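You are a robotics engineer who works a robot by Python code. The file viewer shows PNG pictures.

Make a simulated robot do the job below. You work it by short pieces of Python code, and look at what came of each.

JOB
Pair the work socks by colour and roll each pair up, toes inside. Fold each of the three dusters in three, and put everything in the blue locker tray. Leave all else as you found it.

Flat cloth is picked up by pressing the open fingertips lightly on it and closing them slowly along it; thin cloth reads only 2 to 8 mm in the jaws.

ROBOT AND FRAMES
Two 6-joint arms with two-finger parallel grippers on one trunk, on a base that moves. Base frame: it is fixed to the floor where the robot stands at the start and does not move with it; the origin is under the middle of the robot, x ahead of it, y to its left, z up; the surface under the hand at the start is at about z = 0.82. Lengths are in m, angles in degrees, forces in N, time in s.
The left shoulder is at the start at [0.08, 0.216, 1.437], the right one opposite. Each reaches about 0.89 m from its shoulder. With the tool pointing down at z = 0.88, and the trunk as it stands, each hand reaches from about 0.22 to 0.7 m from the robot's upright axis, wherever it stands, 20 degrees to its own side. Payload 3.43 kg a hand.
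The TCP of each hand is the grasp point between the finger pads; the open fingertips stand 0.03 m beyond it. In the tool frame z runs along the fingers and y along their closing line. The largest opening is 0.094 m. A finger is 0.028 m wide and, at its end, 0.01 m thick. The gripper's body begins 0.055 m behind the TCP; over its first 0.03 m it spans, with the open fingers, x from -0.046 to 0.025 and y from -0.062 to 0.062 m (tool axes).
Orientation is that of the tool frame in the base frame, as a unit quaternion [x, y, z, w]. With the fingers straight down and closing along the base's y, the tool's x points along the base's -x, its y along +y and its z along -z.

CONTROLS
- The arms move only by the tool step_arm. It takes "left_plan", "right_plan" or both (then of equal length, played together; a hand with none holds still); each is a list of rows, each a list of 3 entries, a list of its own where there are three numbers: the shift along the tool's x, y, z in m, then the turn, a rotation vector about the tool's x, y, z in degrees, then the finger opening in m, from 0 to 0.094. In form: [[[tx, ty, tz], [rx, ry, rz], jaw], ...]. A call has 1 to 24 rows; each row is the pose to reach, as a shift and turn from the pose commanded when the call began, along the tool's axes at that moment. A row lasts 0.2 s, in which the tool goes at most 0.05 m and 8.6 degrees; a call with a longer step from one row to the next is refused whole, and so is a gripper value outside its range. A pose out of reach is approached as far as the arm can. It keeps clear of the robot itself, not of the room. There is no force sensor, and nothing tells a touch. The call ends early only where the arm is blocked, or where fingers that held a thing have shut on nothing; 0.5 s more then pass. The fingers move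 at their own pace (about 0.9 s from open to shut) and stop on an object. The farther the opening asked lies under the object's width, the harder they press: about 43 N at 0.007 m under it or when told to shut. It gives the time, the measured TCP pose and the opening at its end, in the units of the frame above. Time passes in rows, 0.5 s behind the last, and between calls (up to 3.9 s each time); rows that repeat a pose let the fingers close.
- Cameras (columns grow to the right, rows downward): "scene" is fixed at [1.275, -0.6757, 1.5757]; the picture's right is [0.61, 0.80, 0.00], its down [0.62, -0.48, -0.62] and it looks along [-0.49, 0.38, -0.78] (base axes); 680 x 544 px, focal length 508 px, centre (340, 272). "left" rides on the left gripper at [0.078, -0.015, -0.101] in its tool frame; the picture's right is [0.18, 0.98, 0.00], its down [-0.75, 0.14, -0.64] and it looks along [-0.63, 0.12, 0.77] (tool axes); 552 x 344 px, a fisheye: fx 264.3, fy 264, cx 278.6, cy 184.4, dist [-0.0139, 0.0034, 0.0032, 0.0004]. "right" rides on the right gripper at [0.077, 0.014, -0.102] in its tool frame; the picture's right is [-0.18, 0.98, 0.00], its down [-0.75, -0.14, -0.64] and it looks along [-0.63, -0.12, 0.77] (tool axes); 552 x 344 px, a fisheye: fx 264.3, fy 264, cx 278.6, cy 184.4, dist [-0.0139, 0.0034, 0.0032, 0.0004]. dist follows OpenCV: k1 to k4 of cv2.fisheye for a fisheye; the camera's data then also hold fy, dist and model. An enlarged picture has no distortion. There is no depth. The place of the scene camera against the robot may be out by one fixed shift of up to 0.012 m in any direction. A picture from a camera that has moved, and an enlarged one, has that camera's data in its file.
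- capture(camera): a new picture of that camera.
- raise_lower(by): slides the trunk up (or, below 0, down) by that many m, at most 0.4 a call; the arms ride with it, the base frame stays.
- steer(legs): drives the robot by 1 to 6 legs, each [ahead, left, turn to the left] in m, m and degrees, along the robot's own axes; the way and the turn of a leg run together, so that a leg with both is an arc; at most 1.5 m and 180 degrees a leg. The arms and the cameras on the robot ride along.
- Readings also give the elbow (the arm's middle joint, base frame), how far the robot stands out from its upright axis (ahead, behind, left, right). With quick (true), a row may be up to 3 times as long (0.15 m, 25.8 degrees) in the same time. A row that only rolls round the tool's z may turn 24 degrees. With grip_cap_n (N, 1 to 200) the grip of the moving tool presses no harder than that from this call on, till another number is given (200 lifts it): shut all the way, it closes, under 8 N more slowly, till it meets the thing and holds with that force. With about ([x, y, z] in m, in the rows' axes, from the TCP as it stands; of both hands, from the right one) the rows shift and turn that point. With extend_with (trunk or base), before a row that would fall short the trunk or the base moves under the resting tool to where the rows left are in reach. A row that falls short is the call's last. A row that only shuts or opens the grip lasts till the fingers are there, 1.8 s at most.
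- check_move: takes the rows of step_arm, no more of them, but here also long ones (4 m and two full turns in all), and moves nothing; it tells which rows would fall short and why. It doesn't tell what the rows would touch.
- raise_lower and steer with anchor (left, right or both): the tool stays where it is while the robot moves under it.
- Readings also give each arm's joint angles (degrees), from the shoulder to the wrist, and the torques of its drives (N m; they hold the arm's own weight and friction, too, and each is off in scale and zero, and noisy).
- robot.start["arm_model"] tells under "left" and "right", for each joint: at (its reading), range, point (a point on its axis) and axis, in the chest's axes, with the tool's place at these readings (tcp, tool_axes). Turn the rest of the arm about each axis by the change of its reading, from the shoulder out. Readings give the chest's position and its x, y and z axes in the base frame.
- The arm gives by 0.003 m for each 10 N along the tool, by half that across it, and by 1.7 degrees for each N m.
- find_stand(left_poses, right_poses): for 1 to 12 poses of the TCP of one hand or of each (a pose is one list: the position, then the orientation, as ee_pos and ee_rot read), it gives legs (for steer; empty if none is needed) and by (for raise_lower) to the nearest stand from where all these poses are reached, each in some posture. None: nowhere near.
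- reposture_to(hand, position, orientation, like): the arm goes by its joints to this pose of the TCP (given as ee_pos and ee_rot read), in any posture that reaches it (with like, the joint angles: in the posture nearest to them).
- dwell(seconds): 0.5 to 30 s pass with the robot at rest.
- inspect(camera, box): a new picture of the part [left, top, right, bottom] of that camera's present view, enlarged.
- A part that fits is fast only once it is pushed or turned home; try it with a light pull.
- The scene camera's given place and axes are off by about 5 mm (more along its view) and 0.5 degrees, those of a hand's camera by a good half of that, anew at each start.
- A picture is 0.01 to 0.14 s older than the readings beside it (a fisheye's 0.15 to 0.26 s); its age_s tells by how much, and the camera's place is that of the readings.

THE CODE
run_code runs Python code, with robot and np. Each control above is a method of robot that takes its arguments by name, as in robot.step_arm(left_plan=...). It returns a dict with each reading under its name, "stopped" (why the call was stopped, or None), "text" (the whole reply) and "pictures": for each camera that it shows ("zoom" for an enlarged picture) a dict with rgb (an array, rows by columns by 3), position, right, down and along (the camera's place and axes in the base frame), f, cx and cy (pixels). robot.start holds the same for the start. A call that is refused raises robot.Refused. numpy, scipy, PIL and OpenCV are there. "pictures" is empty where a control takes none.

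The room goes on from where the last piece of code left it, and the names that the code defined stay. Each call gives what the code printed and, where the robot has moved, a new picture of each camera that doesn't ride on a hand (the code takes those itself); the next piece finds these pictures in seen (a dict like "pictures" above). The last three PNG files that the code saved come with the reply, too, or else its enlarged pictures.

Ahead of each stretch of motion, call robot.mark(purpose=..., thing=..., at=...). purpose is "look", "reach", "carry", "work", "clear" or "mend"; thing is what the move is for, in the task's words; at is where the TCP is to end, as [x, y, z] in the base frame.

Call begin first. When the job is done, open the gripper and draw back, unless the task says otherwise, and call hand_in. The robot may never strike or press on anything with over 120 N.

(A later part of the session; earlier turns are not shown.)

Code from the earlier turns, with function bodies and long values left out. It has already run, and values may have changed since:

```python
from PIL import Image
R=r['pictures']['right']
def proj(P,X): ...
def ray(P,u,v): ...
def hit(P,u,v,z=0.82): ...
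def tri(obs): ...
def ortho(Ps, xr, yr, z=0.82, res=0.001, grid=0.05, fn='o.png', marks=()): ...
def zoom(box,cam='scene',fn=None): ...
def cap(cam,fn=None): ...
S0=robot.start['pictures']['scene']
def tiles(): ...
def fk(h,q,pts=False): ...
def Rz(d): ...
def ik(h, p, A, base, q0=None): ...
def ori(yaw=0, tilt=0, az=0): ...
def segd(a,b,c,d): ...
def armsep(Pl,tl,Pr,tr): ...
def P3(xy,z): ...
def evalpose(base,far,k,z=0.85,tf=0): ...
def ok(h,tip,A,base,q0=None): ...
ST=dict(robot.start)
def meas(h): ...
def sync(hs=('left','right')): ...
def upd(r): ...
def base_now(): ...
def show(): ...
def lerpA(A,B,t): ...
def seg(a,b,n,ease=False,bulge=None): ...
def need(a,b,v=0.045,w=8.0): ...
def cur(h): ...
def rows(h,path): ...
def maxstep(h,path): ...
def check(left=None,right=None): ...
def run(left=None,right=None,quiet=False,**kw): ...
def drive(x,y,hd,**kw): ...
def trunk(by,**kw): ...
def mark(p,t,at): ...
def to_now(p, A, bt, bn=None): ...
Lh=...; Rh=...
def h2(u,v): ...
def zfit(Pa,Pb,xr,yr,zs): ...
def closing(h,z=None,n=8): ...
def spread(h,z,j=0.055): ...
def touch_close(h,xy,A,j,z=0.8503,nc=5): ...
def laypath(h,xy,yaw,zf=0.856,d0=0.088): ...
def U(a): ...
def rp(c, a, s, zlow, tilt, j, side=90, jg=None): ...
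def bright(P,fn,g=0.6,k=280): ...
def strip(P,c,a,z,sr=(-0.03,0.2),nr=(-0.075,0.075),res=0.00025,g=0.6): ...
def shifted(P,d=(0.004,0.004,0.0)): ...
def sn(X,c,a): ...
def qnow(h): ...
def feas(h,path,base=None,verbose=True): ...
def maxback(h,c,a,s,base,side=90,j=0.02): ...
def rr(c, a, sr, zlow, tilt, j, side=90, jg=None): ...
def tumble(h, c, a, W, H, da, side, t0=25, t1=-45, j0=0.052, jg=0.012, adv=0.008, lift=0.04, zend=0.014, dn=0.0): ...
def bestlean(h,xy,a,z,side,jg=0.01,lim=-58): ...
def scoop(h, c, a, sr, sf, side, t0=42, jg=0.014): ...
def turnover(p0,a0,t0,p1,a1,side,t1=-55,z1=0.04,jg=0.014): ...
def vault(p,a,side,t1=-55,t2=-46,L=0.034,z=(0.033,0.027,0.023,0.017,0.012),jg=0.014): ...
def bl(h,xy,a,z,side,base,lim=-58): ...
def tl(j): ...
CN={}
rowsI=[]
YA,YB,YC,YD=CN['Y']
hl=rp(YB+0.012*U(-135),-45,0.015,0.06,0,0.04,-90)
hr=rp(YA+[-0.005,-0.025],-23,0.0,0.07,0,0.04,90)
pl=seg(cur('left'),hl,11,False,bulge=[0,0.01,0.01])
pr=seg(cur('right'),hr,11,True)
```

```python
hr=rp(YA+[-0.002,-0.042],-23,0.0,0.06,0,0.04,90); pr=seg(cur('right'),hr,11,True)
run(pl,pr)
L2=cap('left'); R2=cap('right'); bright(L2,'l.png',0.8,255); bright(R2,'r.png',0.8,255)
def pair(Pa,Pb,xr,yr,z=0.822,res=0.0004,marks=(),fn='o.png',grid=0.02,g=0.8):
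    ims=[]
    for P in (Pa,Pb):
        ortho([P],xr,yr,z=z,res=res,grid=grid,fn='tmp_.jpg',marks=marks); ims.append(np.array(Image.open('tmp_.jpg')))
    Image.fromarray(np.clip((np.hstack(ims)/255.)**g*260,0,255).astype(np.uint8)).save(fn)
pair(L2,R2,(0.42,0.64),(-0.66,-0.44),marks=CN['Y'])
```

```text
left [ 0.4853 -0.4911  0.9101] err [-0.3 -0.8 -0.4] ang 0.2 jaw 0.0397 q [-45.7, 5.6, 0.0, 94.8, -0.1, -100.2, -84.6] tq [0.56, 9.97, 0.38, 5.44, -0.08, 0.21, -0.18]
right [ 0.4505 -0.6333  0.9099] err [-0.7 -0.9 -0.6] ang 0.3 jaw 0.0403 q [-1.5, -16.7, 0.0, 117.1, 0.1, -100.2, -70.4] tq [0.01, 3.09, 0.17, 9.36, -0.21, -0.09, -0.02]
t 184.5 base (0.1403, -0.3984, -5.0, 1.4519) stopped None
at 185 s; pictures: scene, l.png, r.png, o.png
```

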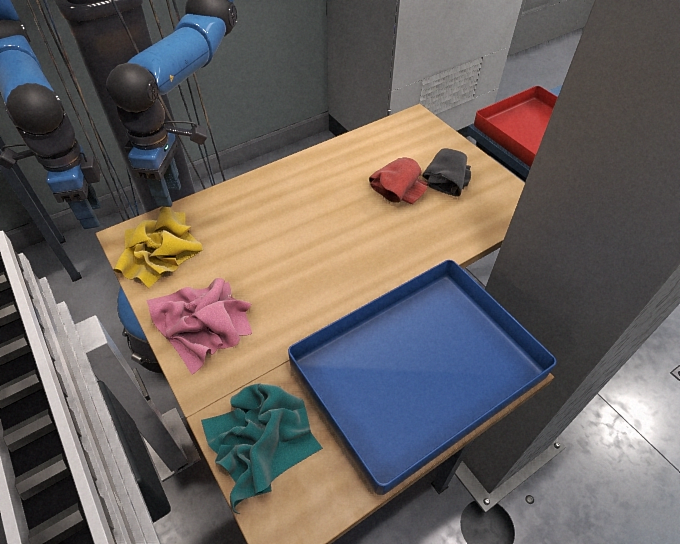

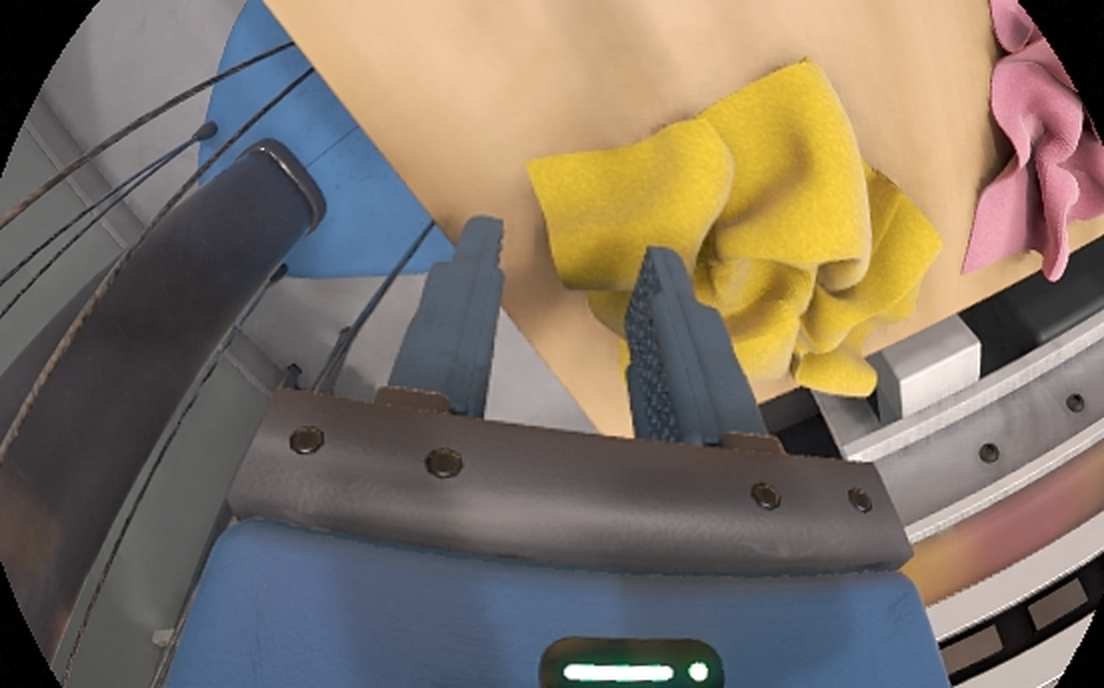

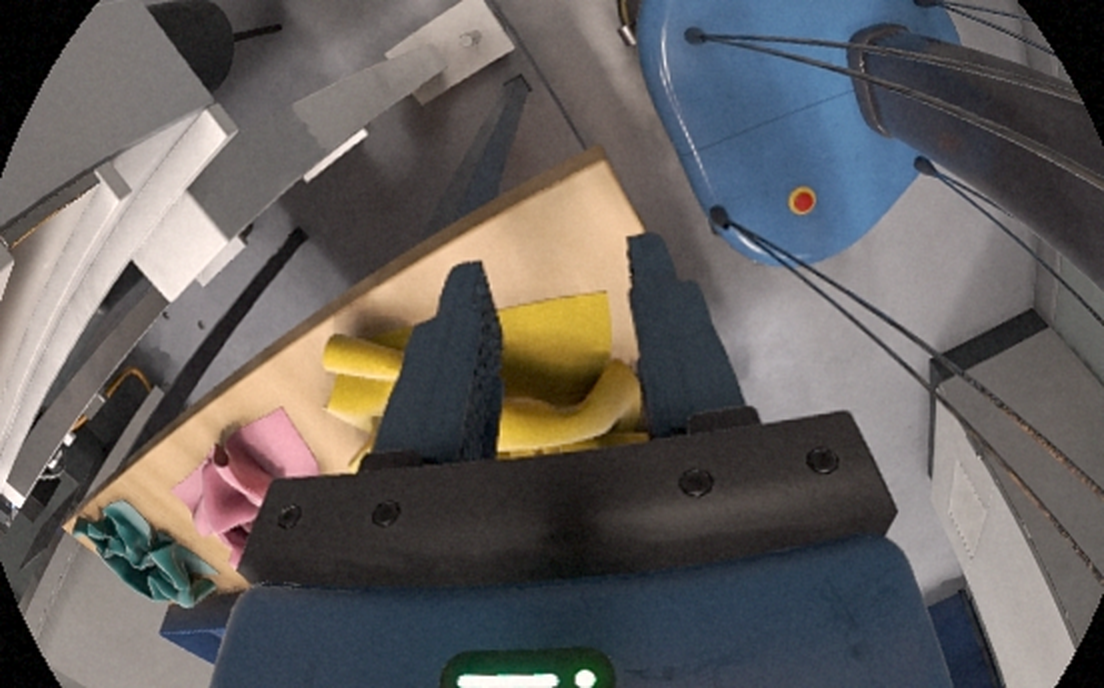

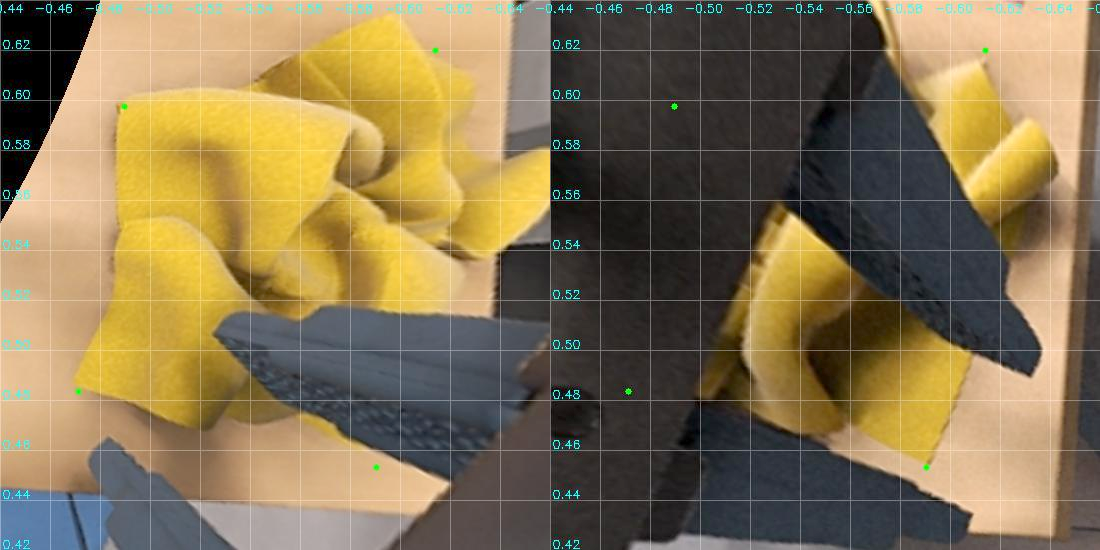

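```python
def cpinch(h,c,a,side,j=0.028,s0=0.003,press=0.0015,tilt=0.5):
    # c: point on the edge to be held, a: direction into the cloth
    g0=rp(c,a,s0+j/2,0.012,tilt,j,side); g1=rp(c,a,s0+j/2,-press,tilt,j,side)
    pa=seg(cur(h),g0,max(2,need(cur(h),g0,0.03)))+seg(g0,g1,2)
    for jj in np.linspace(j,0.013,4)[1:]: pa.append(rp(c,a,s0+j/2+(j-jj)*0.25,-press,tilt,jj,side))
    pa+=[rp(c,a,s0+0.75*j,-press,tilt,0,side,jg=0.003)]*2
    return pa
cB=np.array([0.486,-0.470])+0.012*U(-112)
pl=cpinch('left',cB,-22,-90)
e=rp(cB+0.085*U(62),-18,0.021,0.05,0,0,-90)
pl+=seg(pl[-1],e,5,True,bulge=[0,0,0.012])
mark('reach','yellow duster, corner',pl[7][0])
pr=[cur('right')]*(len(pl)-4)+seg(cur('right'),rp(np.array([0.455,-0.591]),-22,0.012,0.045,0,0.028,90),4,True)
if feas('left',pl): run(pl,pr)
L2=cap('left'); R2=cap('right'); bright(L2,'l.png',0.8,255); bright(R2,'r.png',0.8,255)
Z=zoom([95,150,265,300]); bright(Z,'z.png',0.8,255)
```

```text
left [ 0.5409 -0.4134  0.9004] err [-0.5 -0.8 -0.1] ang 0.4 jaw 0.0028 q [-31.4, 3.6, 0.0, 95.4, 0.2, -99.1, -72.2] tq [-0.14, 9.49, 0.1, 5.79, -0.22, 0.08, -0.18]
right [ 0.4659 -0.5963  0.8957] err [-0.2 -0.8  0.2] ang 0.5 jaw 0.0285 q [-9.8, -14.2, 0.0, 112.5, -0.1, -98.2, -62.6] tq [-0.13, 2.6, 0.12, 9.27, -0.15, -0.11, 0.02]
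t 188.0 base (0.1403, -0.3984, -5.0, 1.4519) stopped None
at 188 s; pictures: scene, l.png, r.png, z.png
```

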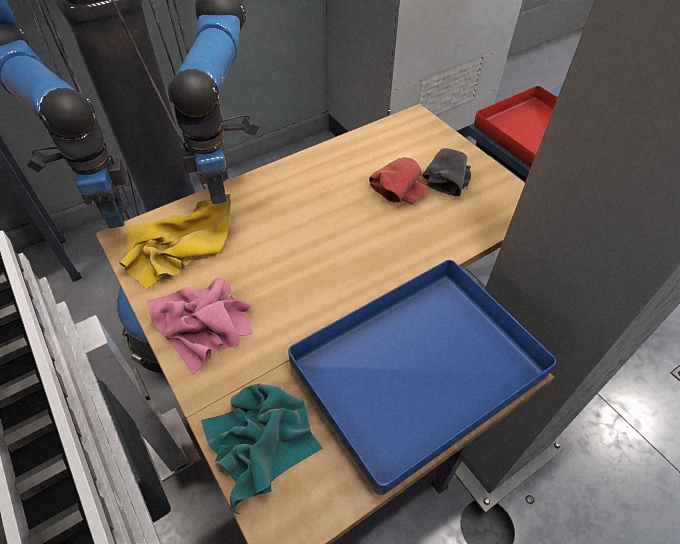

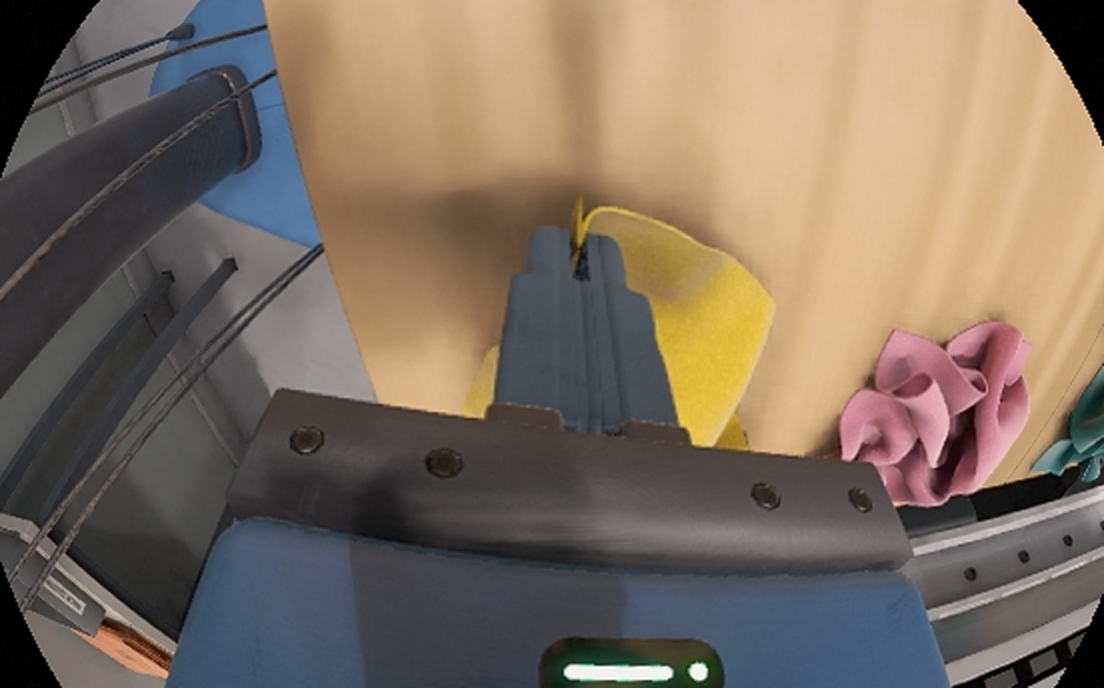

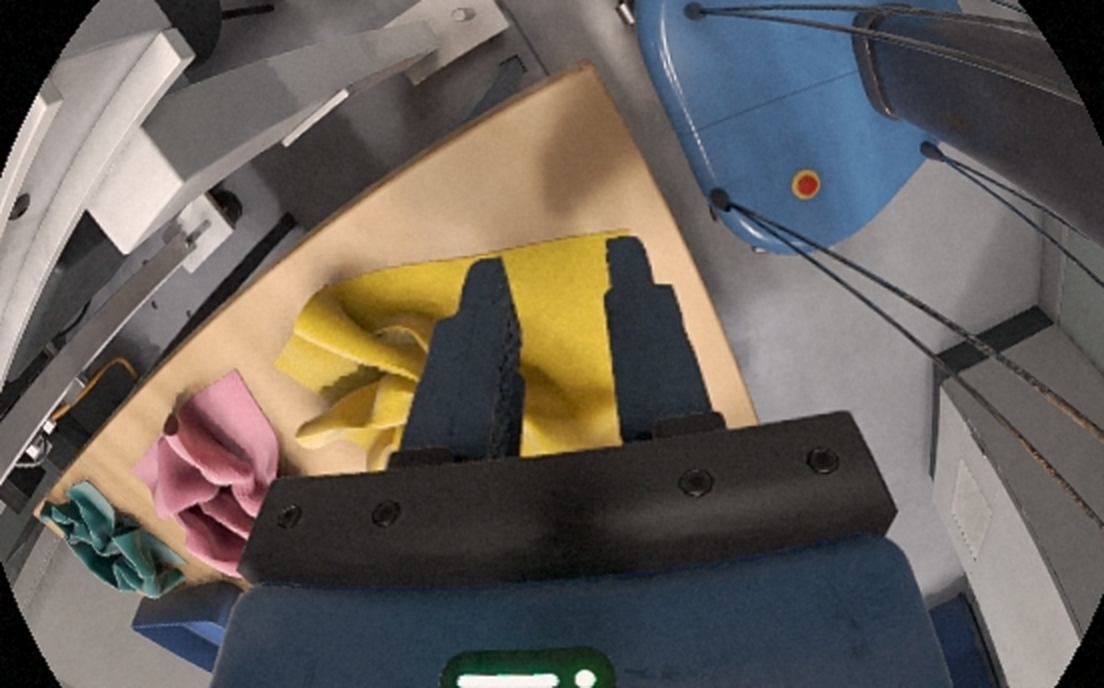

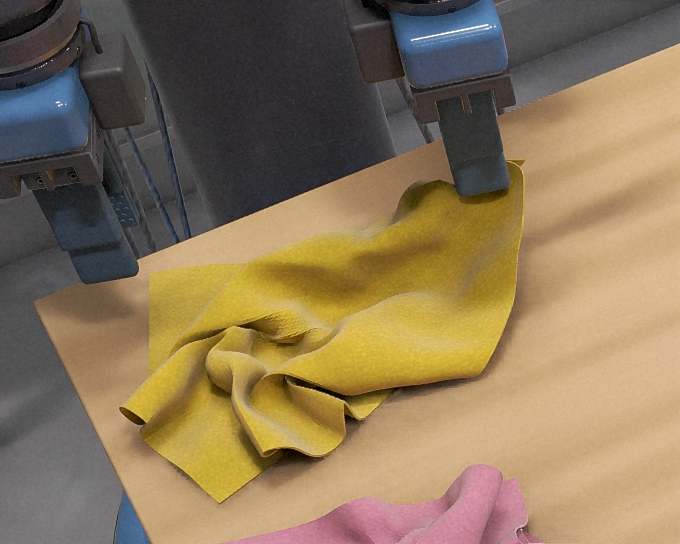

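```python
A1=hit(R2,*h2(631,230),0.8215)[:2]; A2=hit(shifted(Z),149,272,0.8215)[:2]; E=hit(R2,*h2(510,247),0.8215)[:2]
aa=np.degrees(np.arctan2(*(E-A1)[::-1])); print(A1,A2,aa)
cA=(A1+A2)/2+0.013*U(aa+90)
pr=cpinch('right',cA,aa,90,j=0.03)
mark('reach','yellow duster, corner',pr[-1][0])
if feas('right',pr): run(right=pr)
def hold(cen,a,w,z,tilt=0,j=0):
    # both hands on an edge whose middle is cen; z: fingertips over the table
    return rp(np.asarray(cen)+w/2*U(a+90),a,0,z,tilt,j,-90,max(j,0.003)),rp(np.asarray(cen)-w/2*U(a+90),a,0,z,tilt,j,90,max(j,0.003))
if ST['right_gripper_width']>0.0012:
    l,r_=hold([0.56,-0.41],-5,0.205,0.19,20)
    pl=seg(cur('left'),l,9,True); pr=seg(cur('right'),r_,9,True,bulge=[0,-0.02,0.02])
    mark('work','yellow duster, spreading',l[0])
    if feas('left',pl) and feas('right',pr): run(pl,pr)
Z=zoom([90,60,330,310]); bright(Z,'z.png',0.8,255)
L2=cap('left'); R2=cap('right'); bright(L2,'l.png',0.8,255); bright(R2,'r.png',0.8,255)
```

```text
[ 0.44482347 -0.58052664] [ 0.44329555 -0.58158803] -23.65634484704274
left [ 0.5405 -0.4135  0.9006] err [-0.9 -0.9  0.1] ang 0.3 jaw 0.0028 q [-31.4, 3.6, 0.0, 95.3, 0.1, -99.1, -72.1] tq [0.87, 8.94, 0.01, 6.18, -0.04, 0.07, -0.1]
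right [ 0.4718 -0.5803  0.8516] err [-0.6 -1.   2.5] ang 0.4 jaw 0.0 q [-12.8, -12.8, 0.0, 103.4, 0.1, -90.1, -58.1] tq [0.64, 3.09, 0.29, 6.82, -0.36, 0.36, -0.01]
t 189.9 base (0.1403, -0.3984, -5.0, 1.4519) stopped None
at 190 s; pictures: scene, z.png, l.png, r.png
```

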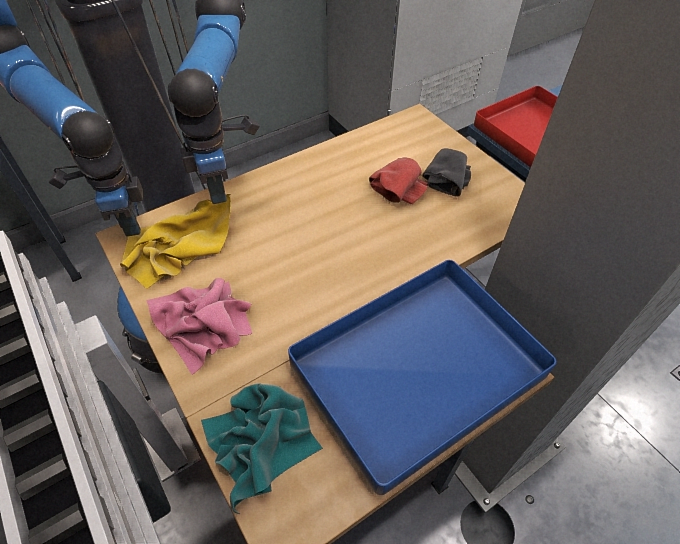

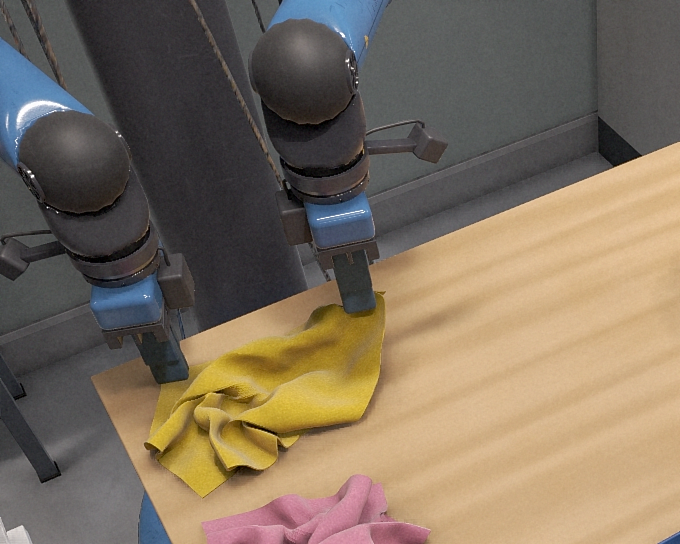

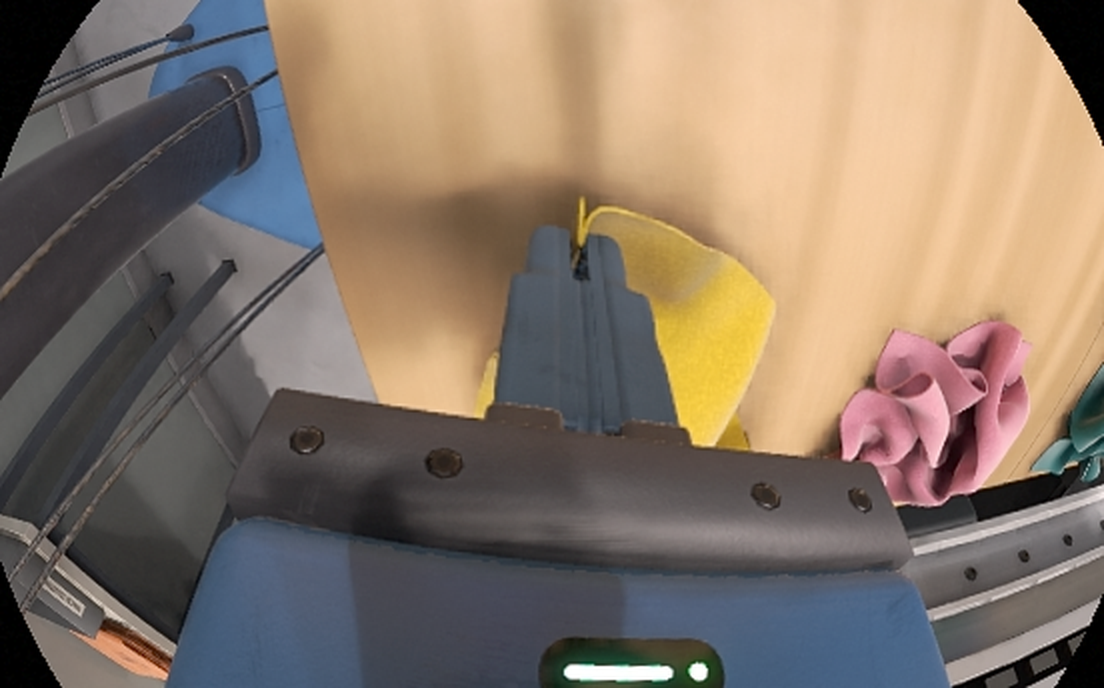

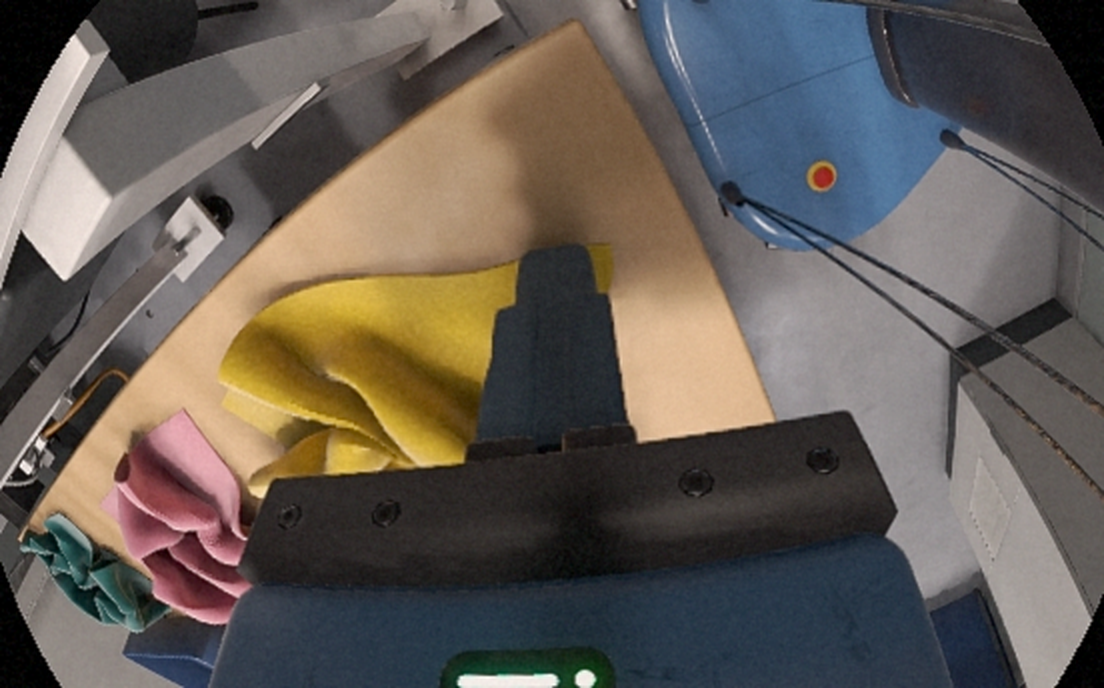

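```python
A1=hit(R2,*h2(611,245),0.8215)[:2]; E=hit(R2,*h2(450,273),0.8215)[:2]
aa=np.degrees(np.arctan2(*(E-A1)[::-1])); print(A1,aa)
aa=-22
def cpinch(h,c,a,side,j=0.045,s0=0.005,press=0.0015,tilt=0.0,start=None):
    g0=rp(c,a,s0+j/2,0.012,tilt,j,side); g1=rp(c,a,s0+j/2,-press,tilt,j,side)
    st=start or cur(h)
    pa=seg(st,g0,max(2,need(st,g0,0.03)))+seg(g0,g1,2)
    for jj in np.linspace(j,0.013,6)[1:]: pa.append(rp(c,a,s0+j/2+(j-jj)*0.03,-press,tilt,jj,side))
    pa+=[rp(c,a,s0+0.53*j,-press,tilt,0,side,jg=0.003)]*2
    return pa
cA=A1+0.014*U(aa+90)
up=cur('right'); up=(up[0]+[0,0,0.012],up[1],0.0)
pr=[up]+cpinch('right',cA,aa,90,start=up)
mark('mend','yellow duster, corner',pr[-1][0])
if feas('right',pr): run(right=pr)
Z=zoom([100,190,200,280]); bright(Z,'z.png',0.8,255)
R2=cap('right'); bright(R2,'r.png',0.8,255)
```

```text
[ 0.4525382  -0.58330616] -23.535505447374423
left [ 0.5405 -0.4135  0.9006] err [-0.9 -0.9  0.1] ang 0.3 jaw 0.0028 q [-31.4, 3.6, 0.0, 95.3, 0.1, -99.1, -72.1] tq [0.63, 8.95, 0.17, 6.27, -0.15, 0.06, -0.18]
right [ 0.4848 -0.5821  0.8517] err [ 0.3 -1.   2.7] ang 0.4 jaw 0.0022 q [-11.8, -10.7, 0.0, 101.5, 0.4, -90.7, -61.0] tq [0.46, 2.62, 0.1, 5.93, -0.33, 0.14, 0.01]
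t 194.4 base (0.1403, -0.3984, -5.0, 1.4519) stopped None
at 194 s; pictures: scene, z.png, r.png
```

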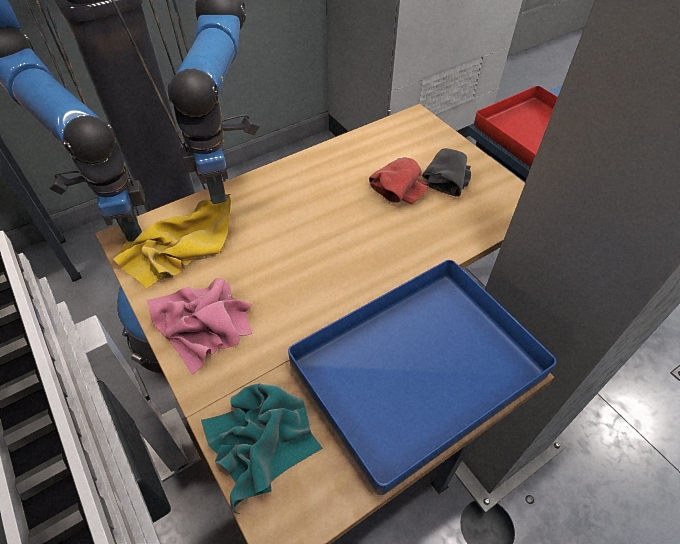

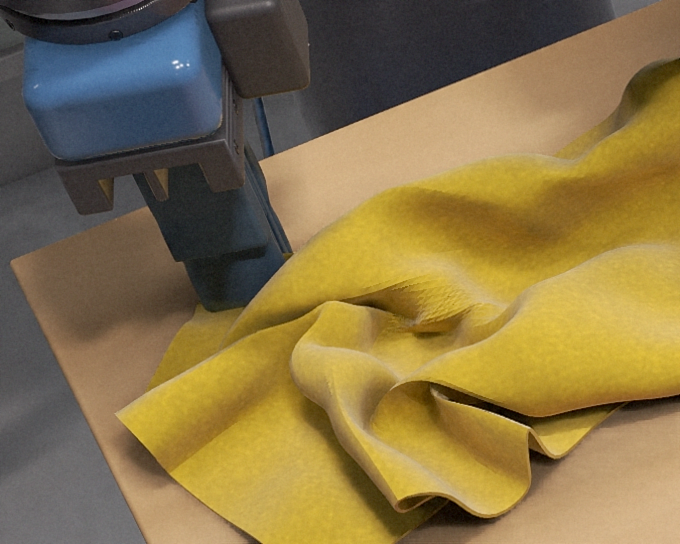

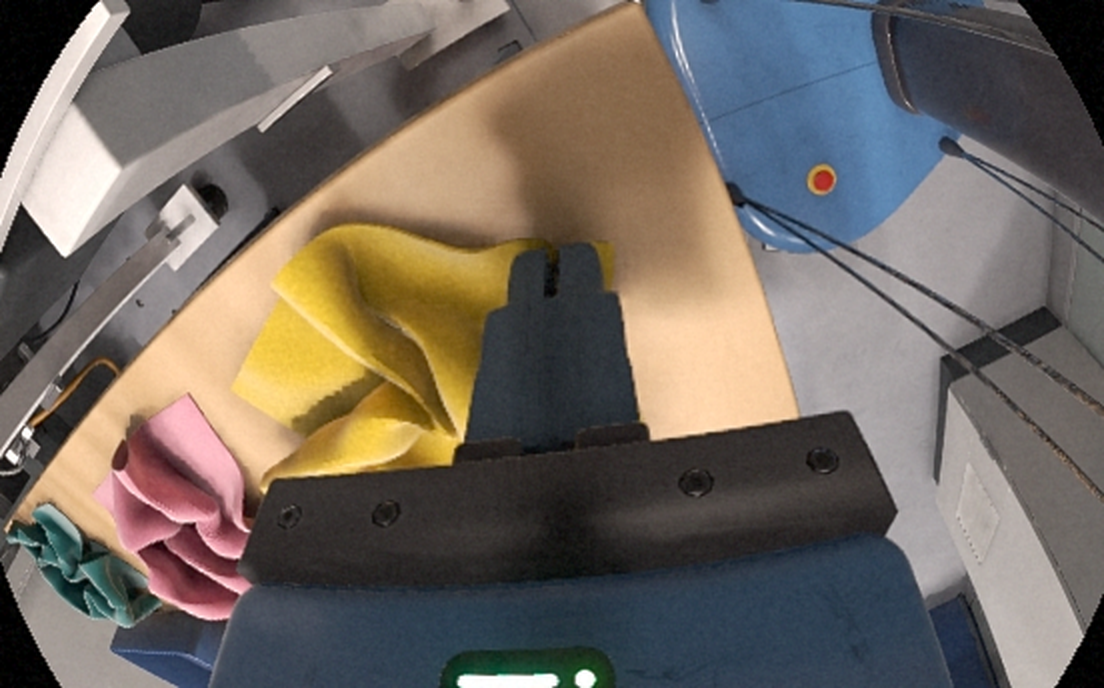

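```python
l,r_=hold([0.56,-0.39],-5,0.21,0.20,24)
pl=seg(cur('left'),l,9,True); pr=seg(cur('right'),r_,9,True,bulge=[0,-0.02,0.02])
mark('work','yellow duster, spreading',l[0])
if feas('left',pl) and feas('right',pr): run(pl,pr)
Z=zoom([90,40,350,300]); bright(Z,'z.png',0.8,255)
L2=cap('left'); R2=cap('right'); bright(L2,'l.png',0.8,255); bright(R2,'r.png',0.8,255)
```

```text
left [ 0.5566 -0.2858  1.0529] err [-0.4 -1.5  0.3] ang 0.2 jaw 0.0028 q [-15.8, -10.0, 0.0, 135.0, -6.4, -101.8, -77.1] tq [1.08, 4.43, 0.0, 6.1, -0.37, 0.44, -0.13]
right [ 0.5382 -0.4948  1.0527] err [-0.5 -1.3  0.1] ang 0.2 jaw 0.0022 q [-31.9, -4.8, 0.0, 130.0, -12.7, -104.2, -63.1] tq [0.22, 4.9, 0.06, 8.91, -0.36, 0.5, 0.02]
t 196.7 base (0.1403, -0.3984, -5.0, 1.4519) stopped None
at 198 s; pictures: scene, z.png, l.png, r.png
```

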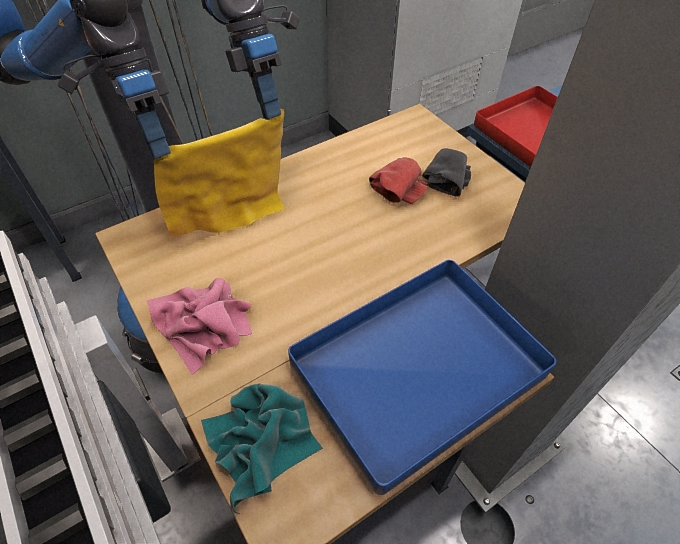

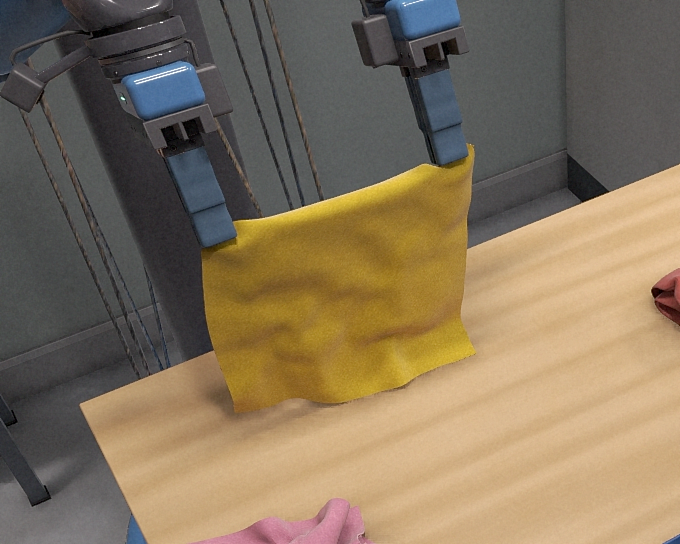

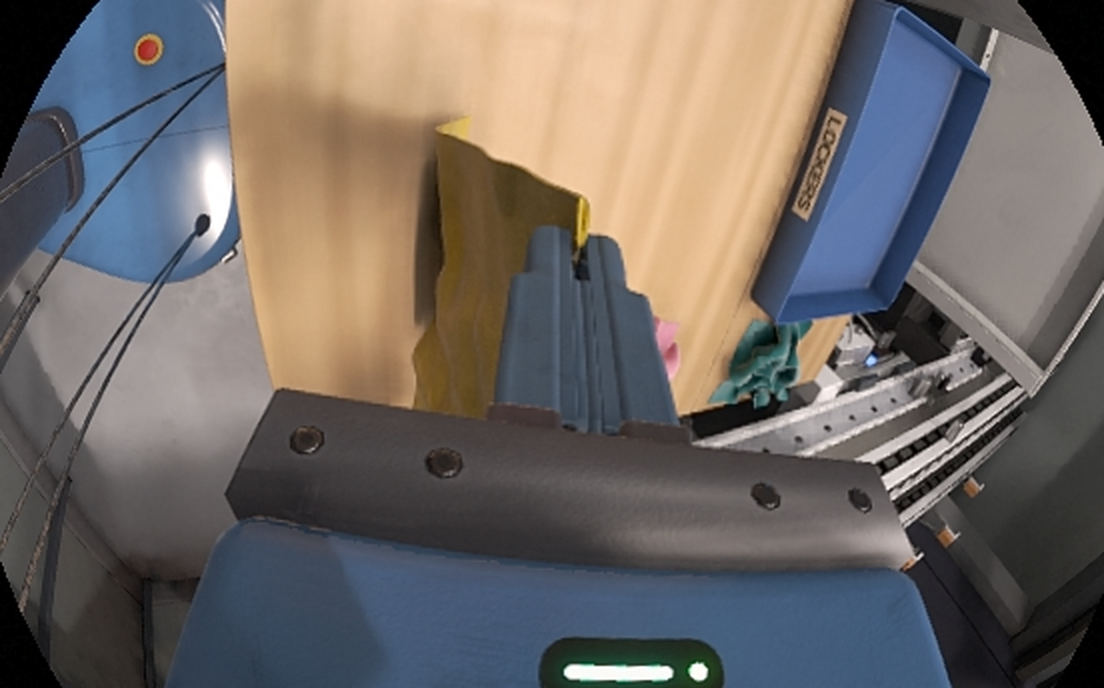

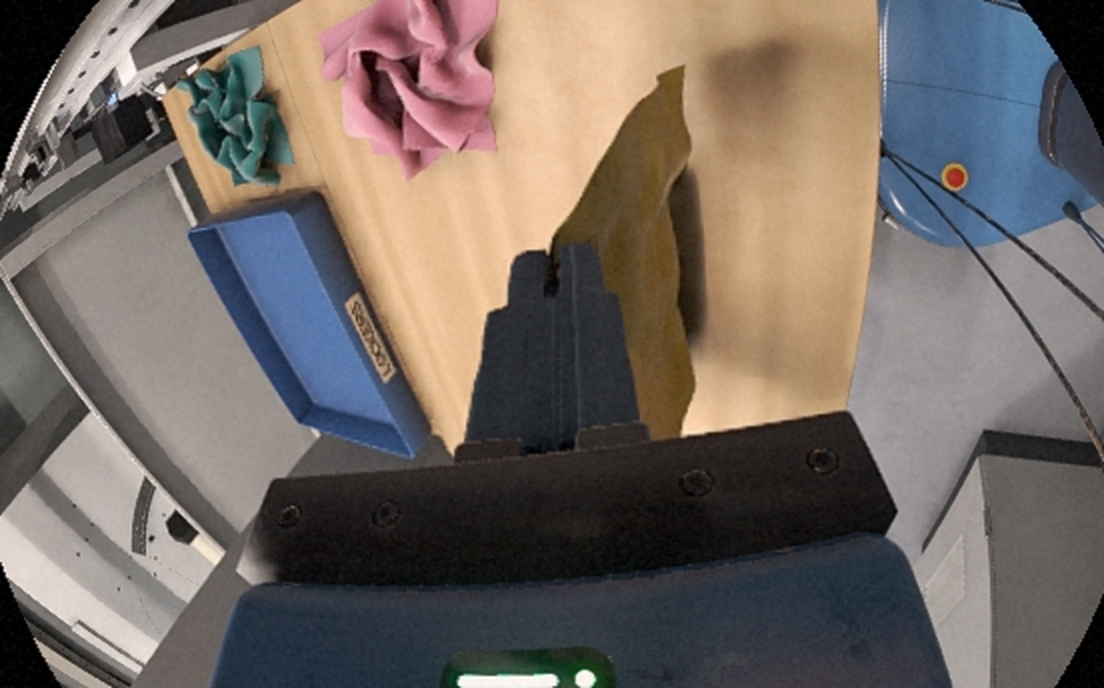

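```python
X1,e1=tri([(L2,*h2(469,117)),(shifted(Z),475,353)]); X2,e2=tri([(R2,*h2(684,66)),(shifted(Z),234,413)]); X2b,e2b=tri([(R2,*h2(657,76)),(shifted(Z),234,413)])
X3,e3=tri([(L2,*h2(581,196)),(shifted(Z),474,144)])
print(X1,e1,X2,e2,X2b,e2b,np.linalg.norm(X1-X2b),X3,e3,np.linalg.norm(X3-X1))
# tray
for nm,p in (('NR',(290,351)),('NL',(451,261)),('FL',(556,361)),('FR',(381,490))):
    print(nm,[hit(shifted(S0),*p,z).round(3).tolist() for z in (0.86,0.87)])
print(tri([(L2,*h2(990,78)),(shifted(S0),556,361)]),tri([(R2,*h2(190,231)),(shifted(S0),381,490)]))
```

```text
[ 0.59726298 -0.29603528  0.81803345] [np.float64(0.0027996032192264247), np.float64(0.002799603219226326)] [ 0.54517246 -0.52960755  0.84008744] [np.float64(0.0022220157932016597), np.float64(0.002222015793201785)] [ 0.55798816 -0.52987183  0.85326392] [np.float64(0.004423281125482058), np.float64(0.004423281125482076)] 0.2397148922811103 [ 0.5691386  -0.25866666  1.02955557] [np.float64(0.0013028099788761445), np.float64(0.0013028099788762598)] 0.21663103123845479
NR [[0.908, -0.49, 0.86], [0.913, -0.492, 0.87]]
NL [[0.931, -0.151, 0.86], [0.936, -0.159, 0.87]]
FL [[1.178, -0.166, 0.86], [1.179, -0.173, 0.87]]
FR [[1.159, -0.511, 0.86], [1.16, -0.513, 0.87]]
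(array([ 1.178224  , -0.16541212,  0.86230459]), [np.float64(0.0016368005147042472), np.float64(0.0016368005147042704)]) (array([ 1.15810623, -0.50764335,  0.85754951]), [np.float64(0.0025093047379417793), np.float64(0.0025093047379414657)])
at 198 s; pictures: none, as the robot has not moved
```

```python
AD=-4; CD=np.array([0.612,-0.335]); WD=0.212
def both(keys,cen,a,w,dz=0.0,ds=0.0,j=0):
    # keys: (s,z,tilt); dz, ds: left minus right
    pl=[];pr=[]
    for k in keys:
        s,z,t=k[:3]; jj=k[3] if len(k)>3 else j
        pl.append(rp(cen+w/2*U(a+90),a,s+ds/2,z+dz/2,t,jj,-90,max(jj,0.003))); pr.append(rp(cen-w/2*U(a+90),a,s-ds/2,z-dz/2,t,jj,90,max(jj,0.003)))
    return pl,pr
def lin(k0,k1,n): return [tuple(np.array(k0)+(np.array(k1)-np.array(k0))*t) for t in np.linspace(0,1,n+1)[1:]]
kl,kr=both([(0.0,0.222,22),(-0.012,0.207,21)]+lin((-0.012,0.207,21),(-0.088,0.135,15),5),CD,AD,WD,dz=0.016)
pl=seg(cur('left'),kl[0],4,True)+kl[1:]; pr=seg(cur('right'),kr[0],4,True)+kr[1:]
mark('work','yellow duster, first fold',pl[-1][0])
if feas('left',pl) and feas('right',pr): run(pl,pr)
Z=zoom([160,70,400,280]); bright(Z,'z.png',0.8,255)
L2=cap('left'); R2=cap('right'); bright(L2,'l.png',0.8,255); bright(R2,'r.png',0.8,255)
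```

```text
left [ 0.5228 -0.2239  0.9956] err [-1.1 -1.3  0.1] ang 0.3 jaw 0.0028 q [-2.8, -16.5, 0.0, 131.3, -1.1, -99.6, -87.0] tq [0.6, 2.7, -0.29, 5.83, -0.62, 0.37, -0.24]
right [ 0.5082 -0.4351  0.9797] err [-0.9 -1.   0.2] ang 0.3 jaw 0.0022 q [-41.2, -4.2, 0.0, 117.1, -10.0, -101.1, -52.3] tq [1.55, 5.67, 0.12, 8.98, -0.47, -0.14, -0.06]
t 200.2 base (0.1403, -0.3984, -5.0, 1.4519) stopped None
at 200 s; pictures: scene, z.png, l.png, r.png
```

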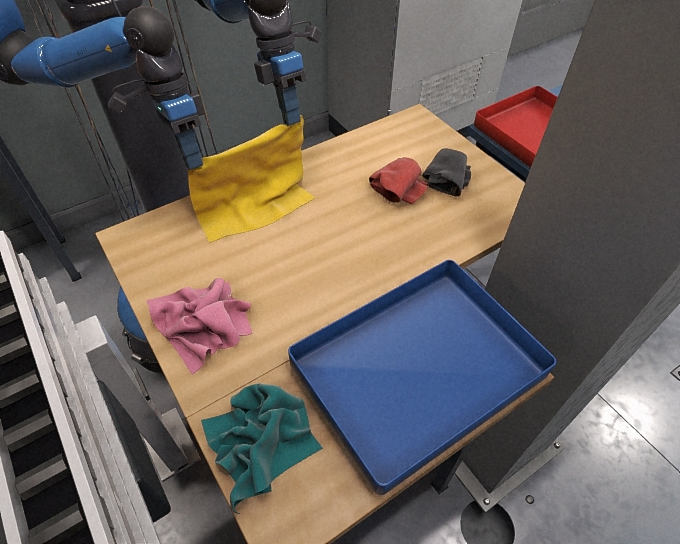

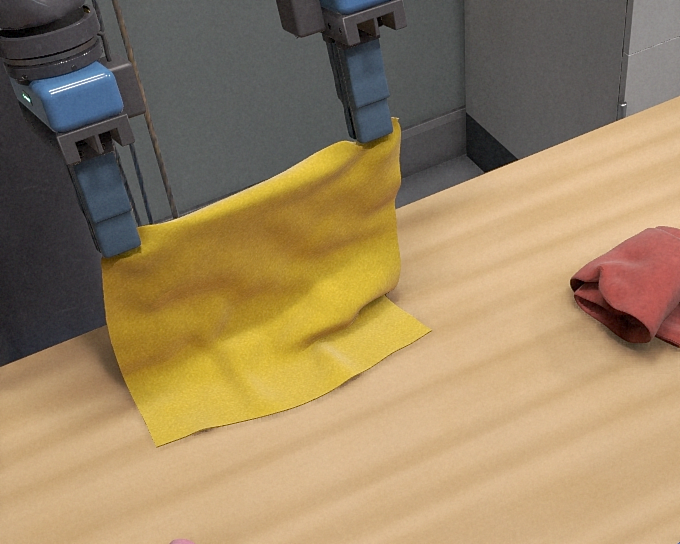

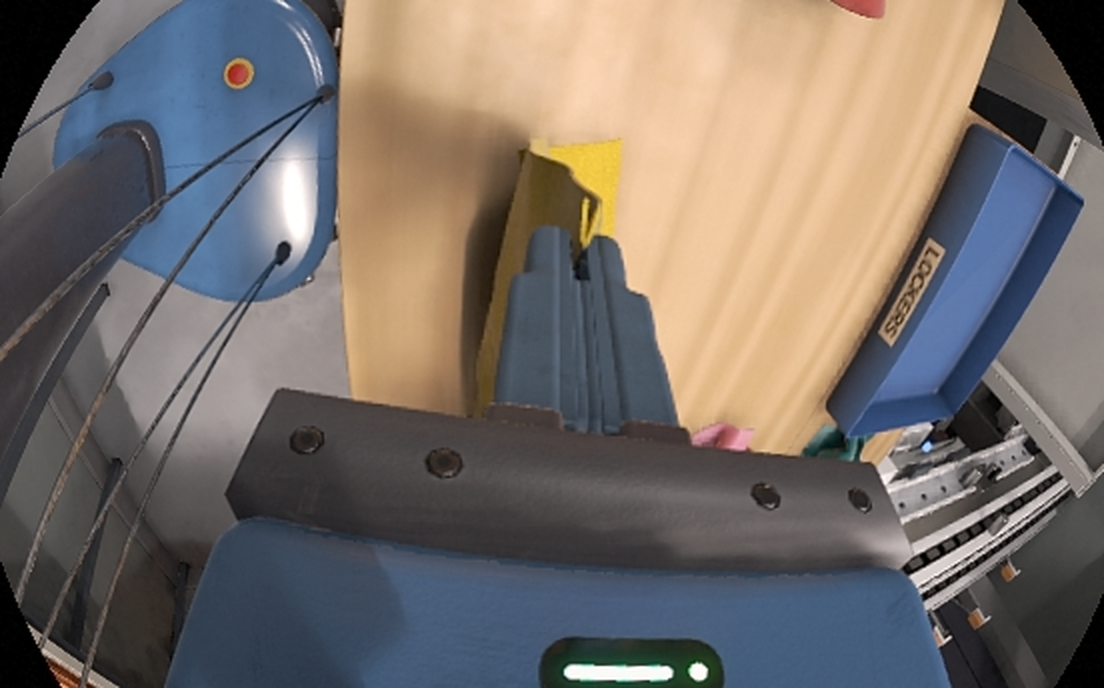

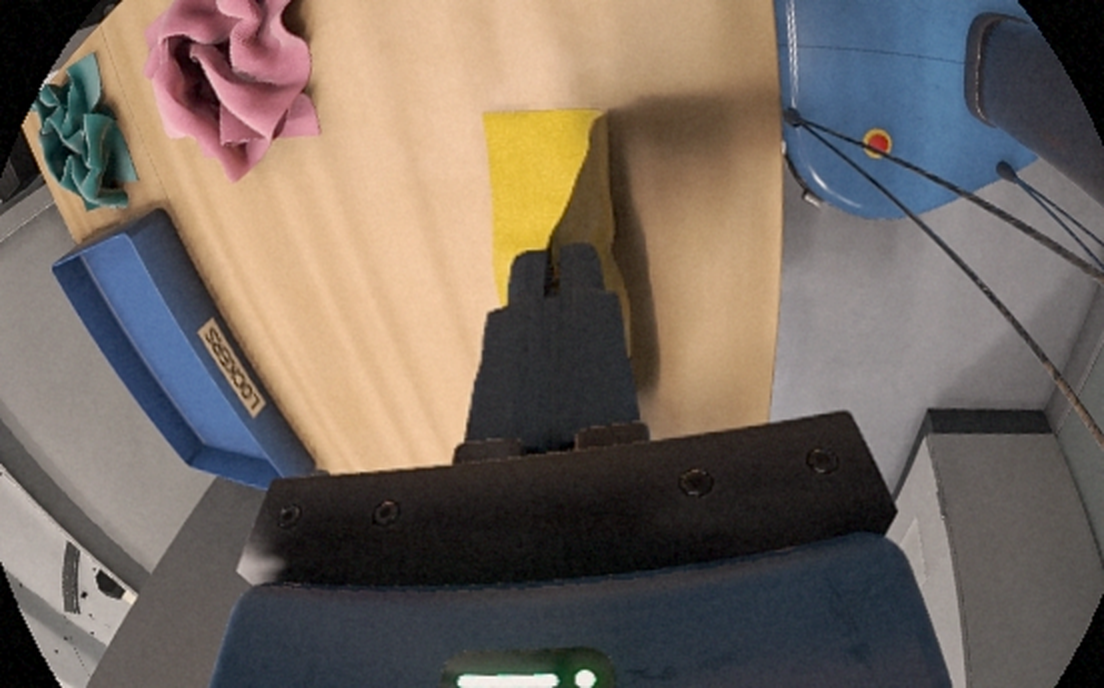

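```python
for nm,X in (('L corner',hit(L2,*h2(622,140),0.8215)),('L scene',hit(shifted(Z),432,331,0.8215)),('R corner',hit(R2,*h2(484,113),0.8215)),('R scene',hit(shifted(Z),158,446,0.8215)),('L bend',hit(L2,*h2(522,150),0.83)),('R bend',hit(R2,*h2(607,112),0.83))):
    print(nm,sn(X,CD,AD))
for h in ('left','right'):
    p,A=meas(h); print(sn(p+0.03*A[:,2],CD,AD))
```

```text
L corner [-0.0124  0.1121  0.001 ]
L scene [-0.0082  0.1059  0.001 ]
R corner [-0.0181 -0.1353  0.001 ]
R scene [-0.0152 -0.1364  0.001 ]
L bend [-0.0699  0.1026  0.0095]
R bend [-0.0833 -0.1291  0.0095]
[-0.0889  0.1047  0.1461]
[-0.0887 -0.1071  0.1303]
at 200 s; pictures: none, as the robot has not moved
```

```python
keys=[(-0.087,0.118,12),(-0.070,0.098,6),(-0.045,0.076,0),(-0.018,0.054,-6),(0.008,0.032,-12),(0.024,0.016,-17),(0.031,0.007,-20)]
pl=[];pr=[]
for i,k in enumerate(keys):
    t=(i+1)/len(keys)
    l,r_=both([k],CD-0.015*t*U(AD+90),AD,WD,dz=0.016*(1-t),ds=0.019*t); pl+=l; pr+=r_
mark('work','yellow duster, first fold',pl[-1][0])
if feas('left',pl) and feas('right',pr): run(pl,pr)
Z=zoom([170,130,370,290]); bright(Z,'z.png',0.8,255)
L2=cap('left'); R2=cap('right'); bright(L2,'l.png',0.8,255); bright(R2,'r.png',0.8,255)
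```

```text
left [ 0.6697 -0.2495  0.8599] err [ 0.7 -1.7  0.3] ang 0.3 jaw 0.0025 q [-2.5, 28.3, 0.0, 50.5, 1.2, -99.0, -86.7] tq [1.6, 15.07, 0.06, 5.0, -0.38, -0.4, -0.23]
right [ 0.6361 -0.4594  0.8593] err [ 0.9 -1.5 -0.3] ang 0.4 jaw 0.0022 q [-21.7, 33.6, 0.0, 41.4, 7.2, -93.5, -69.9] tq [0.29, 12.67, -0.01, 7.87, -0.4, -0.9, 0.08]
t 202.2 base (0.1403, -0.3985, -5.0, 1.4519) stopped None
at 202 s; pictures: scene, z.png, l.png, r.png
```

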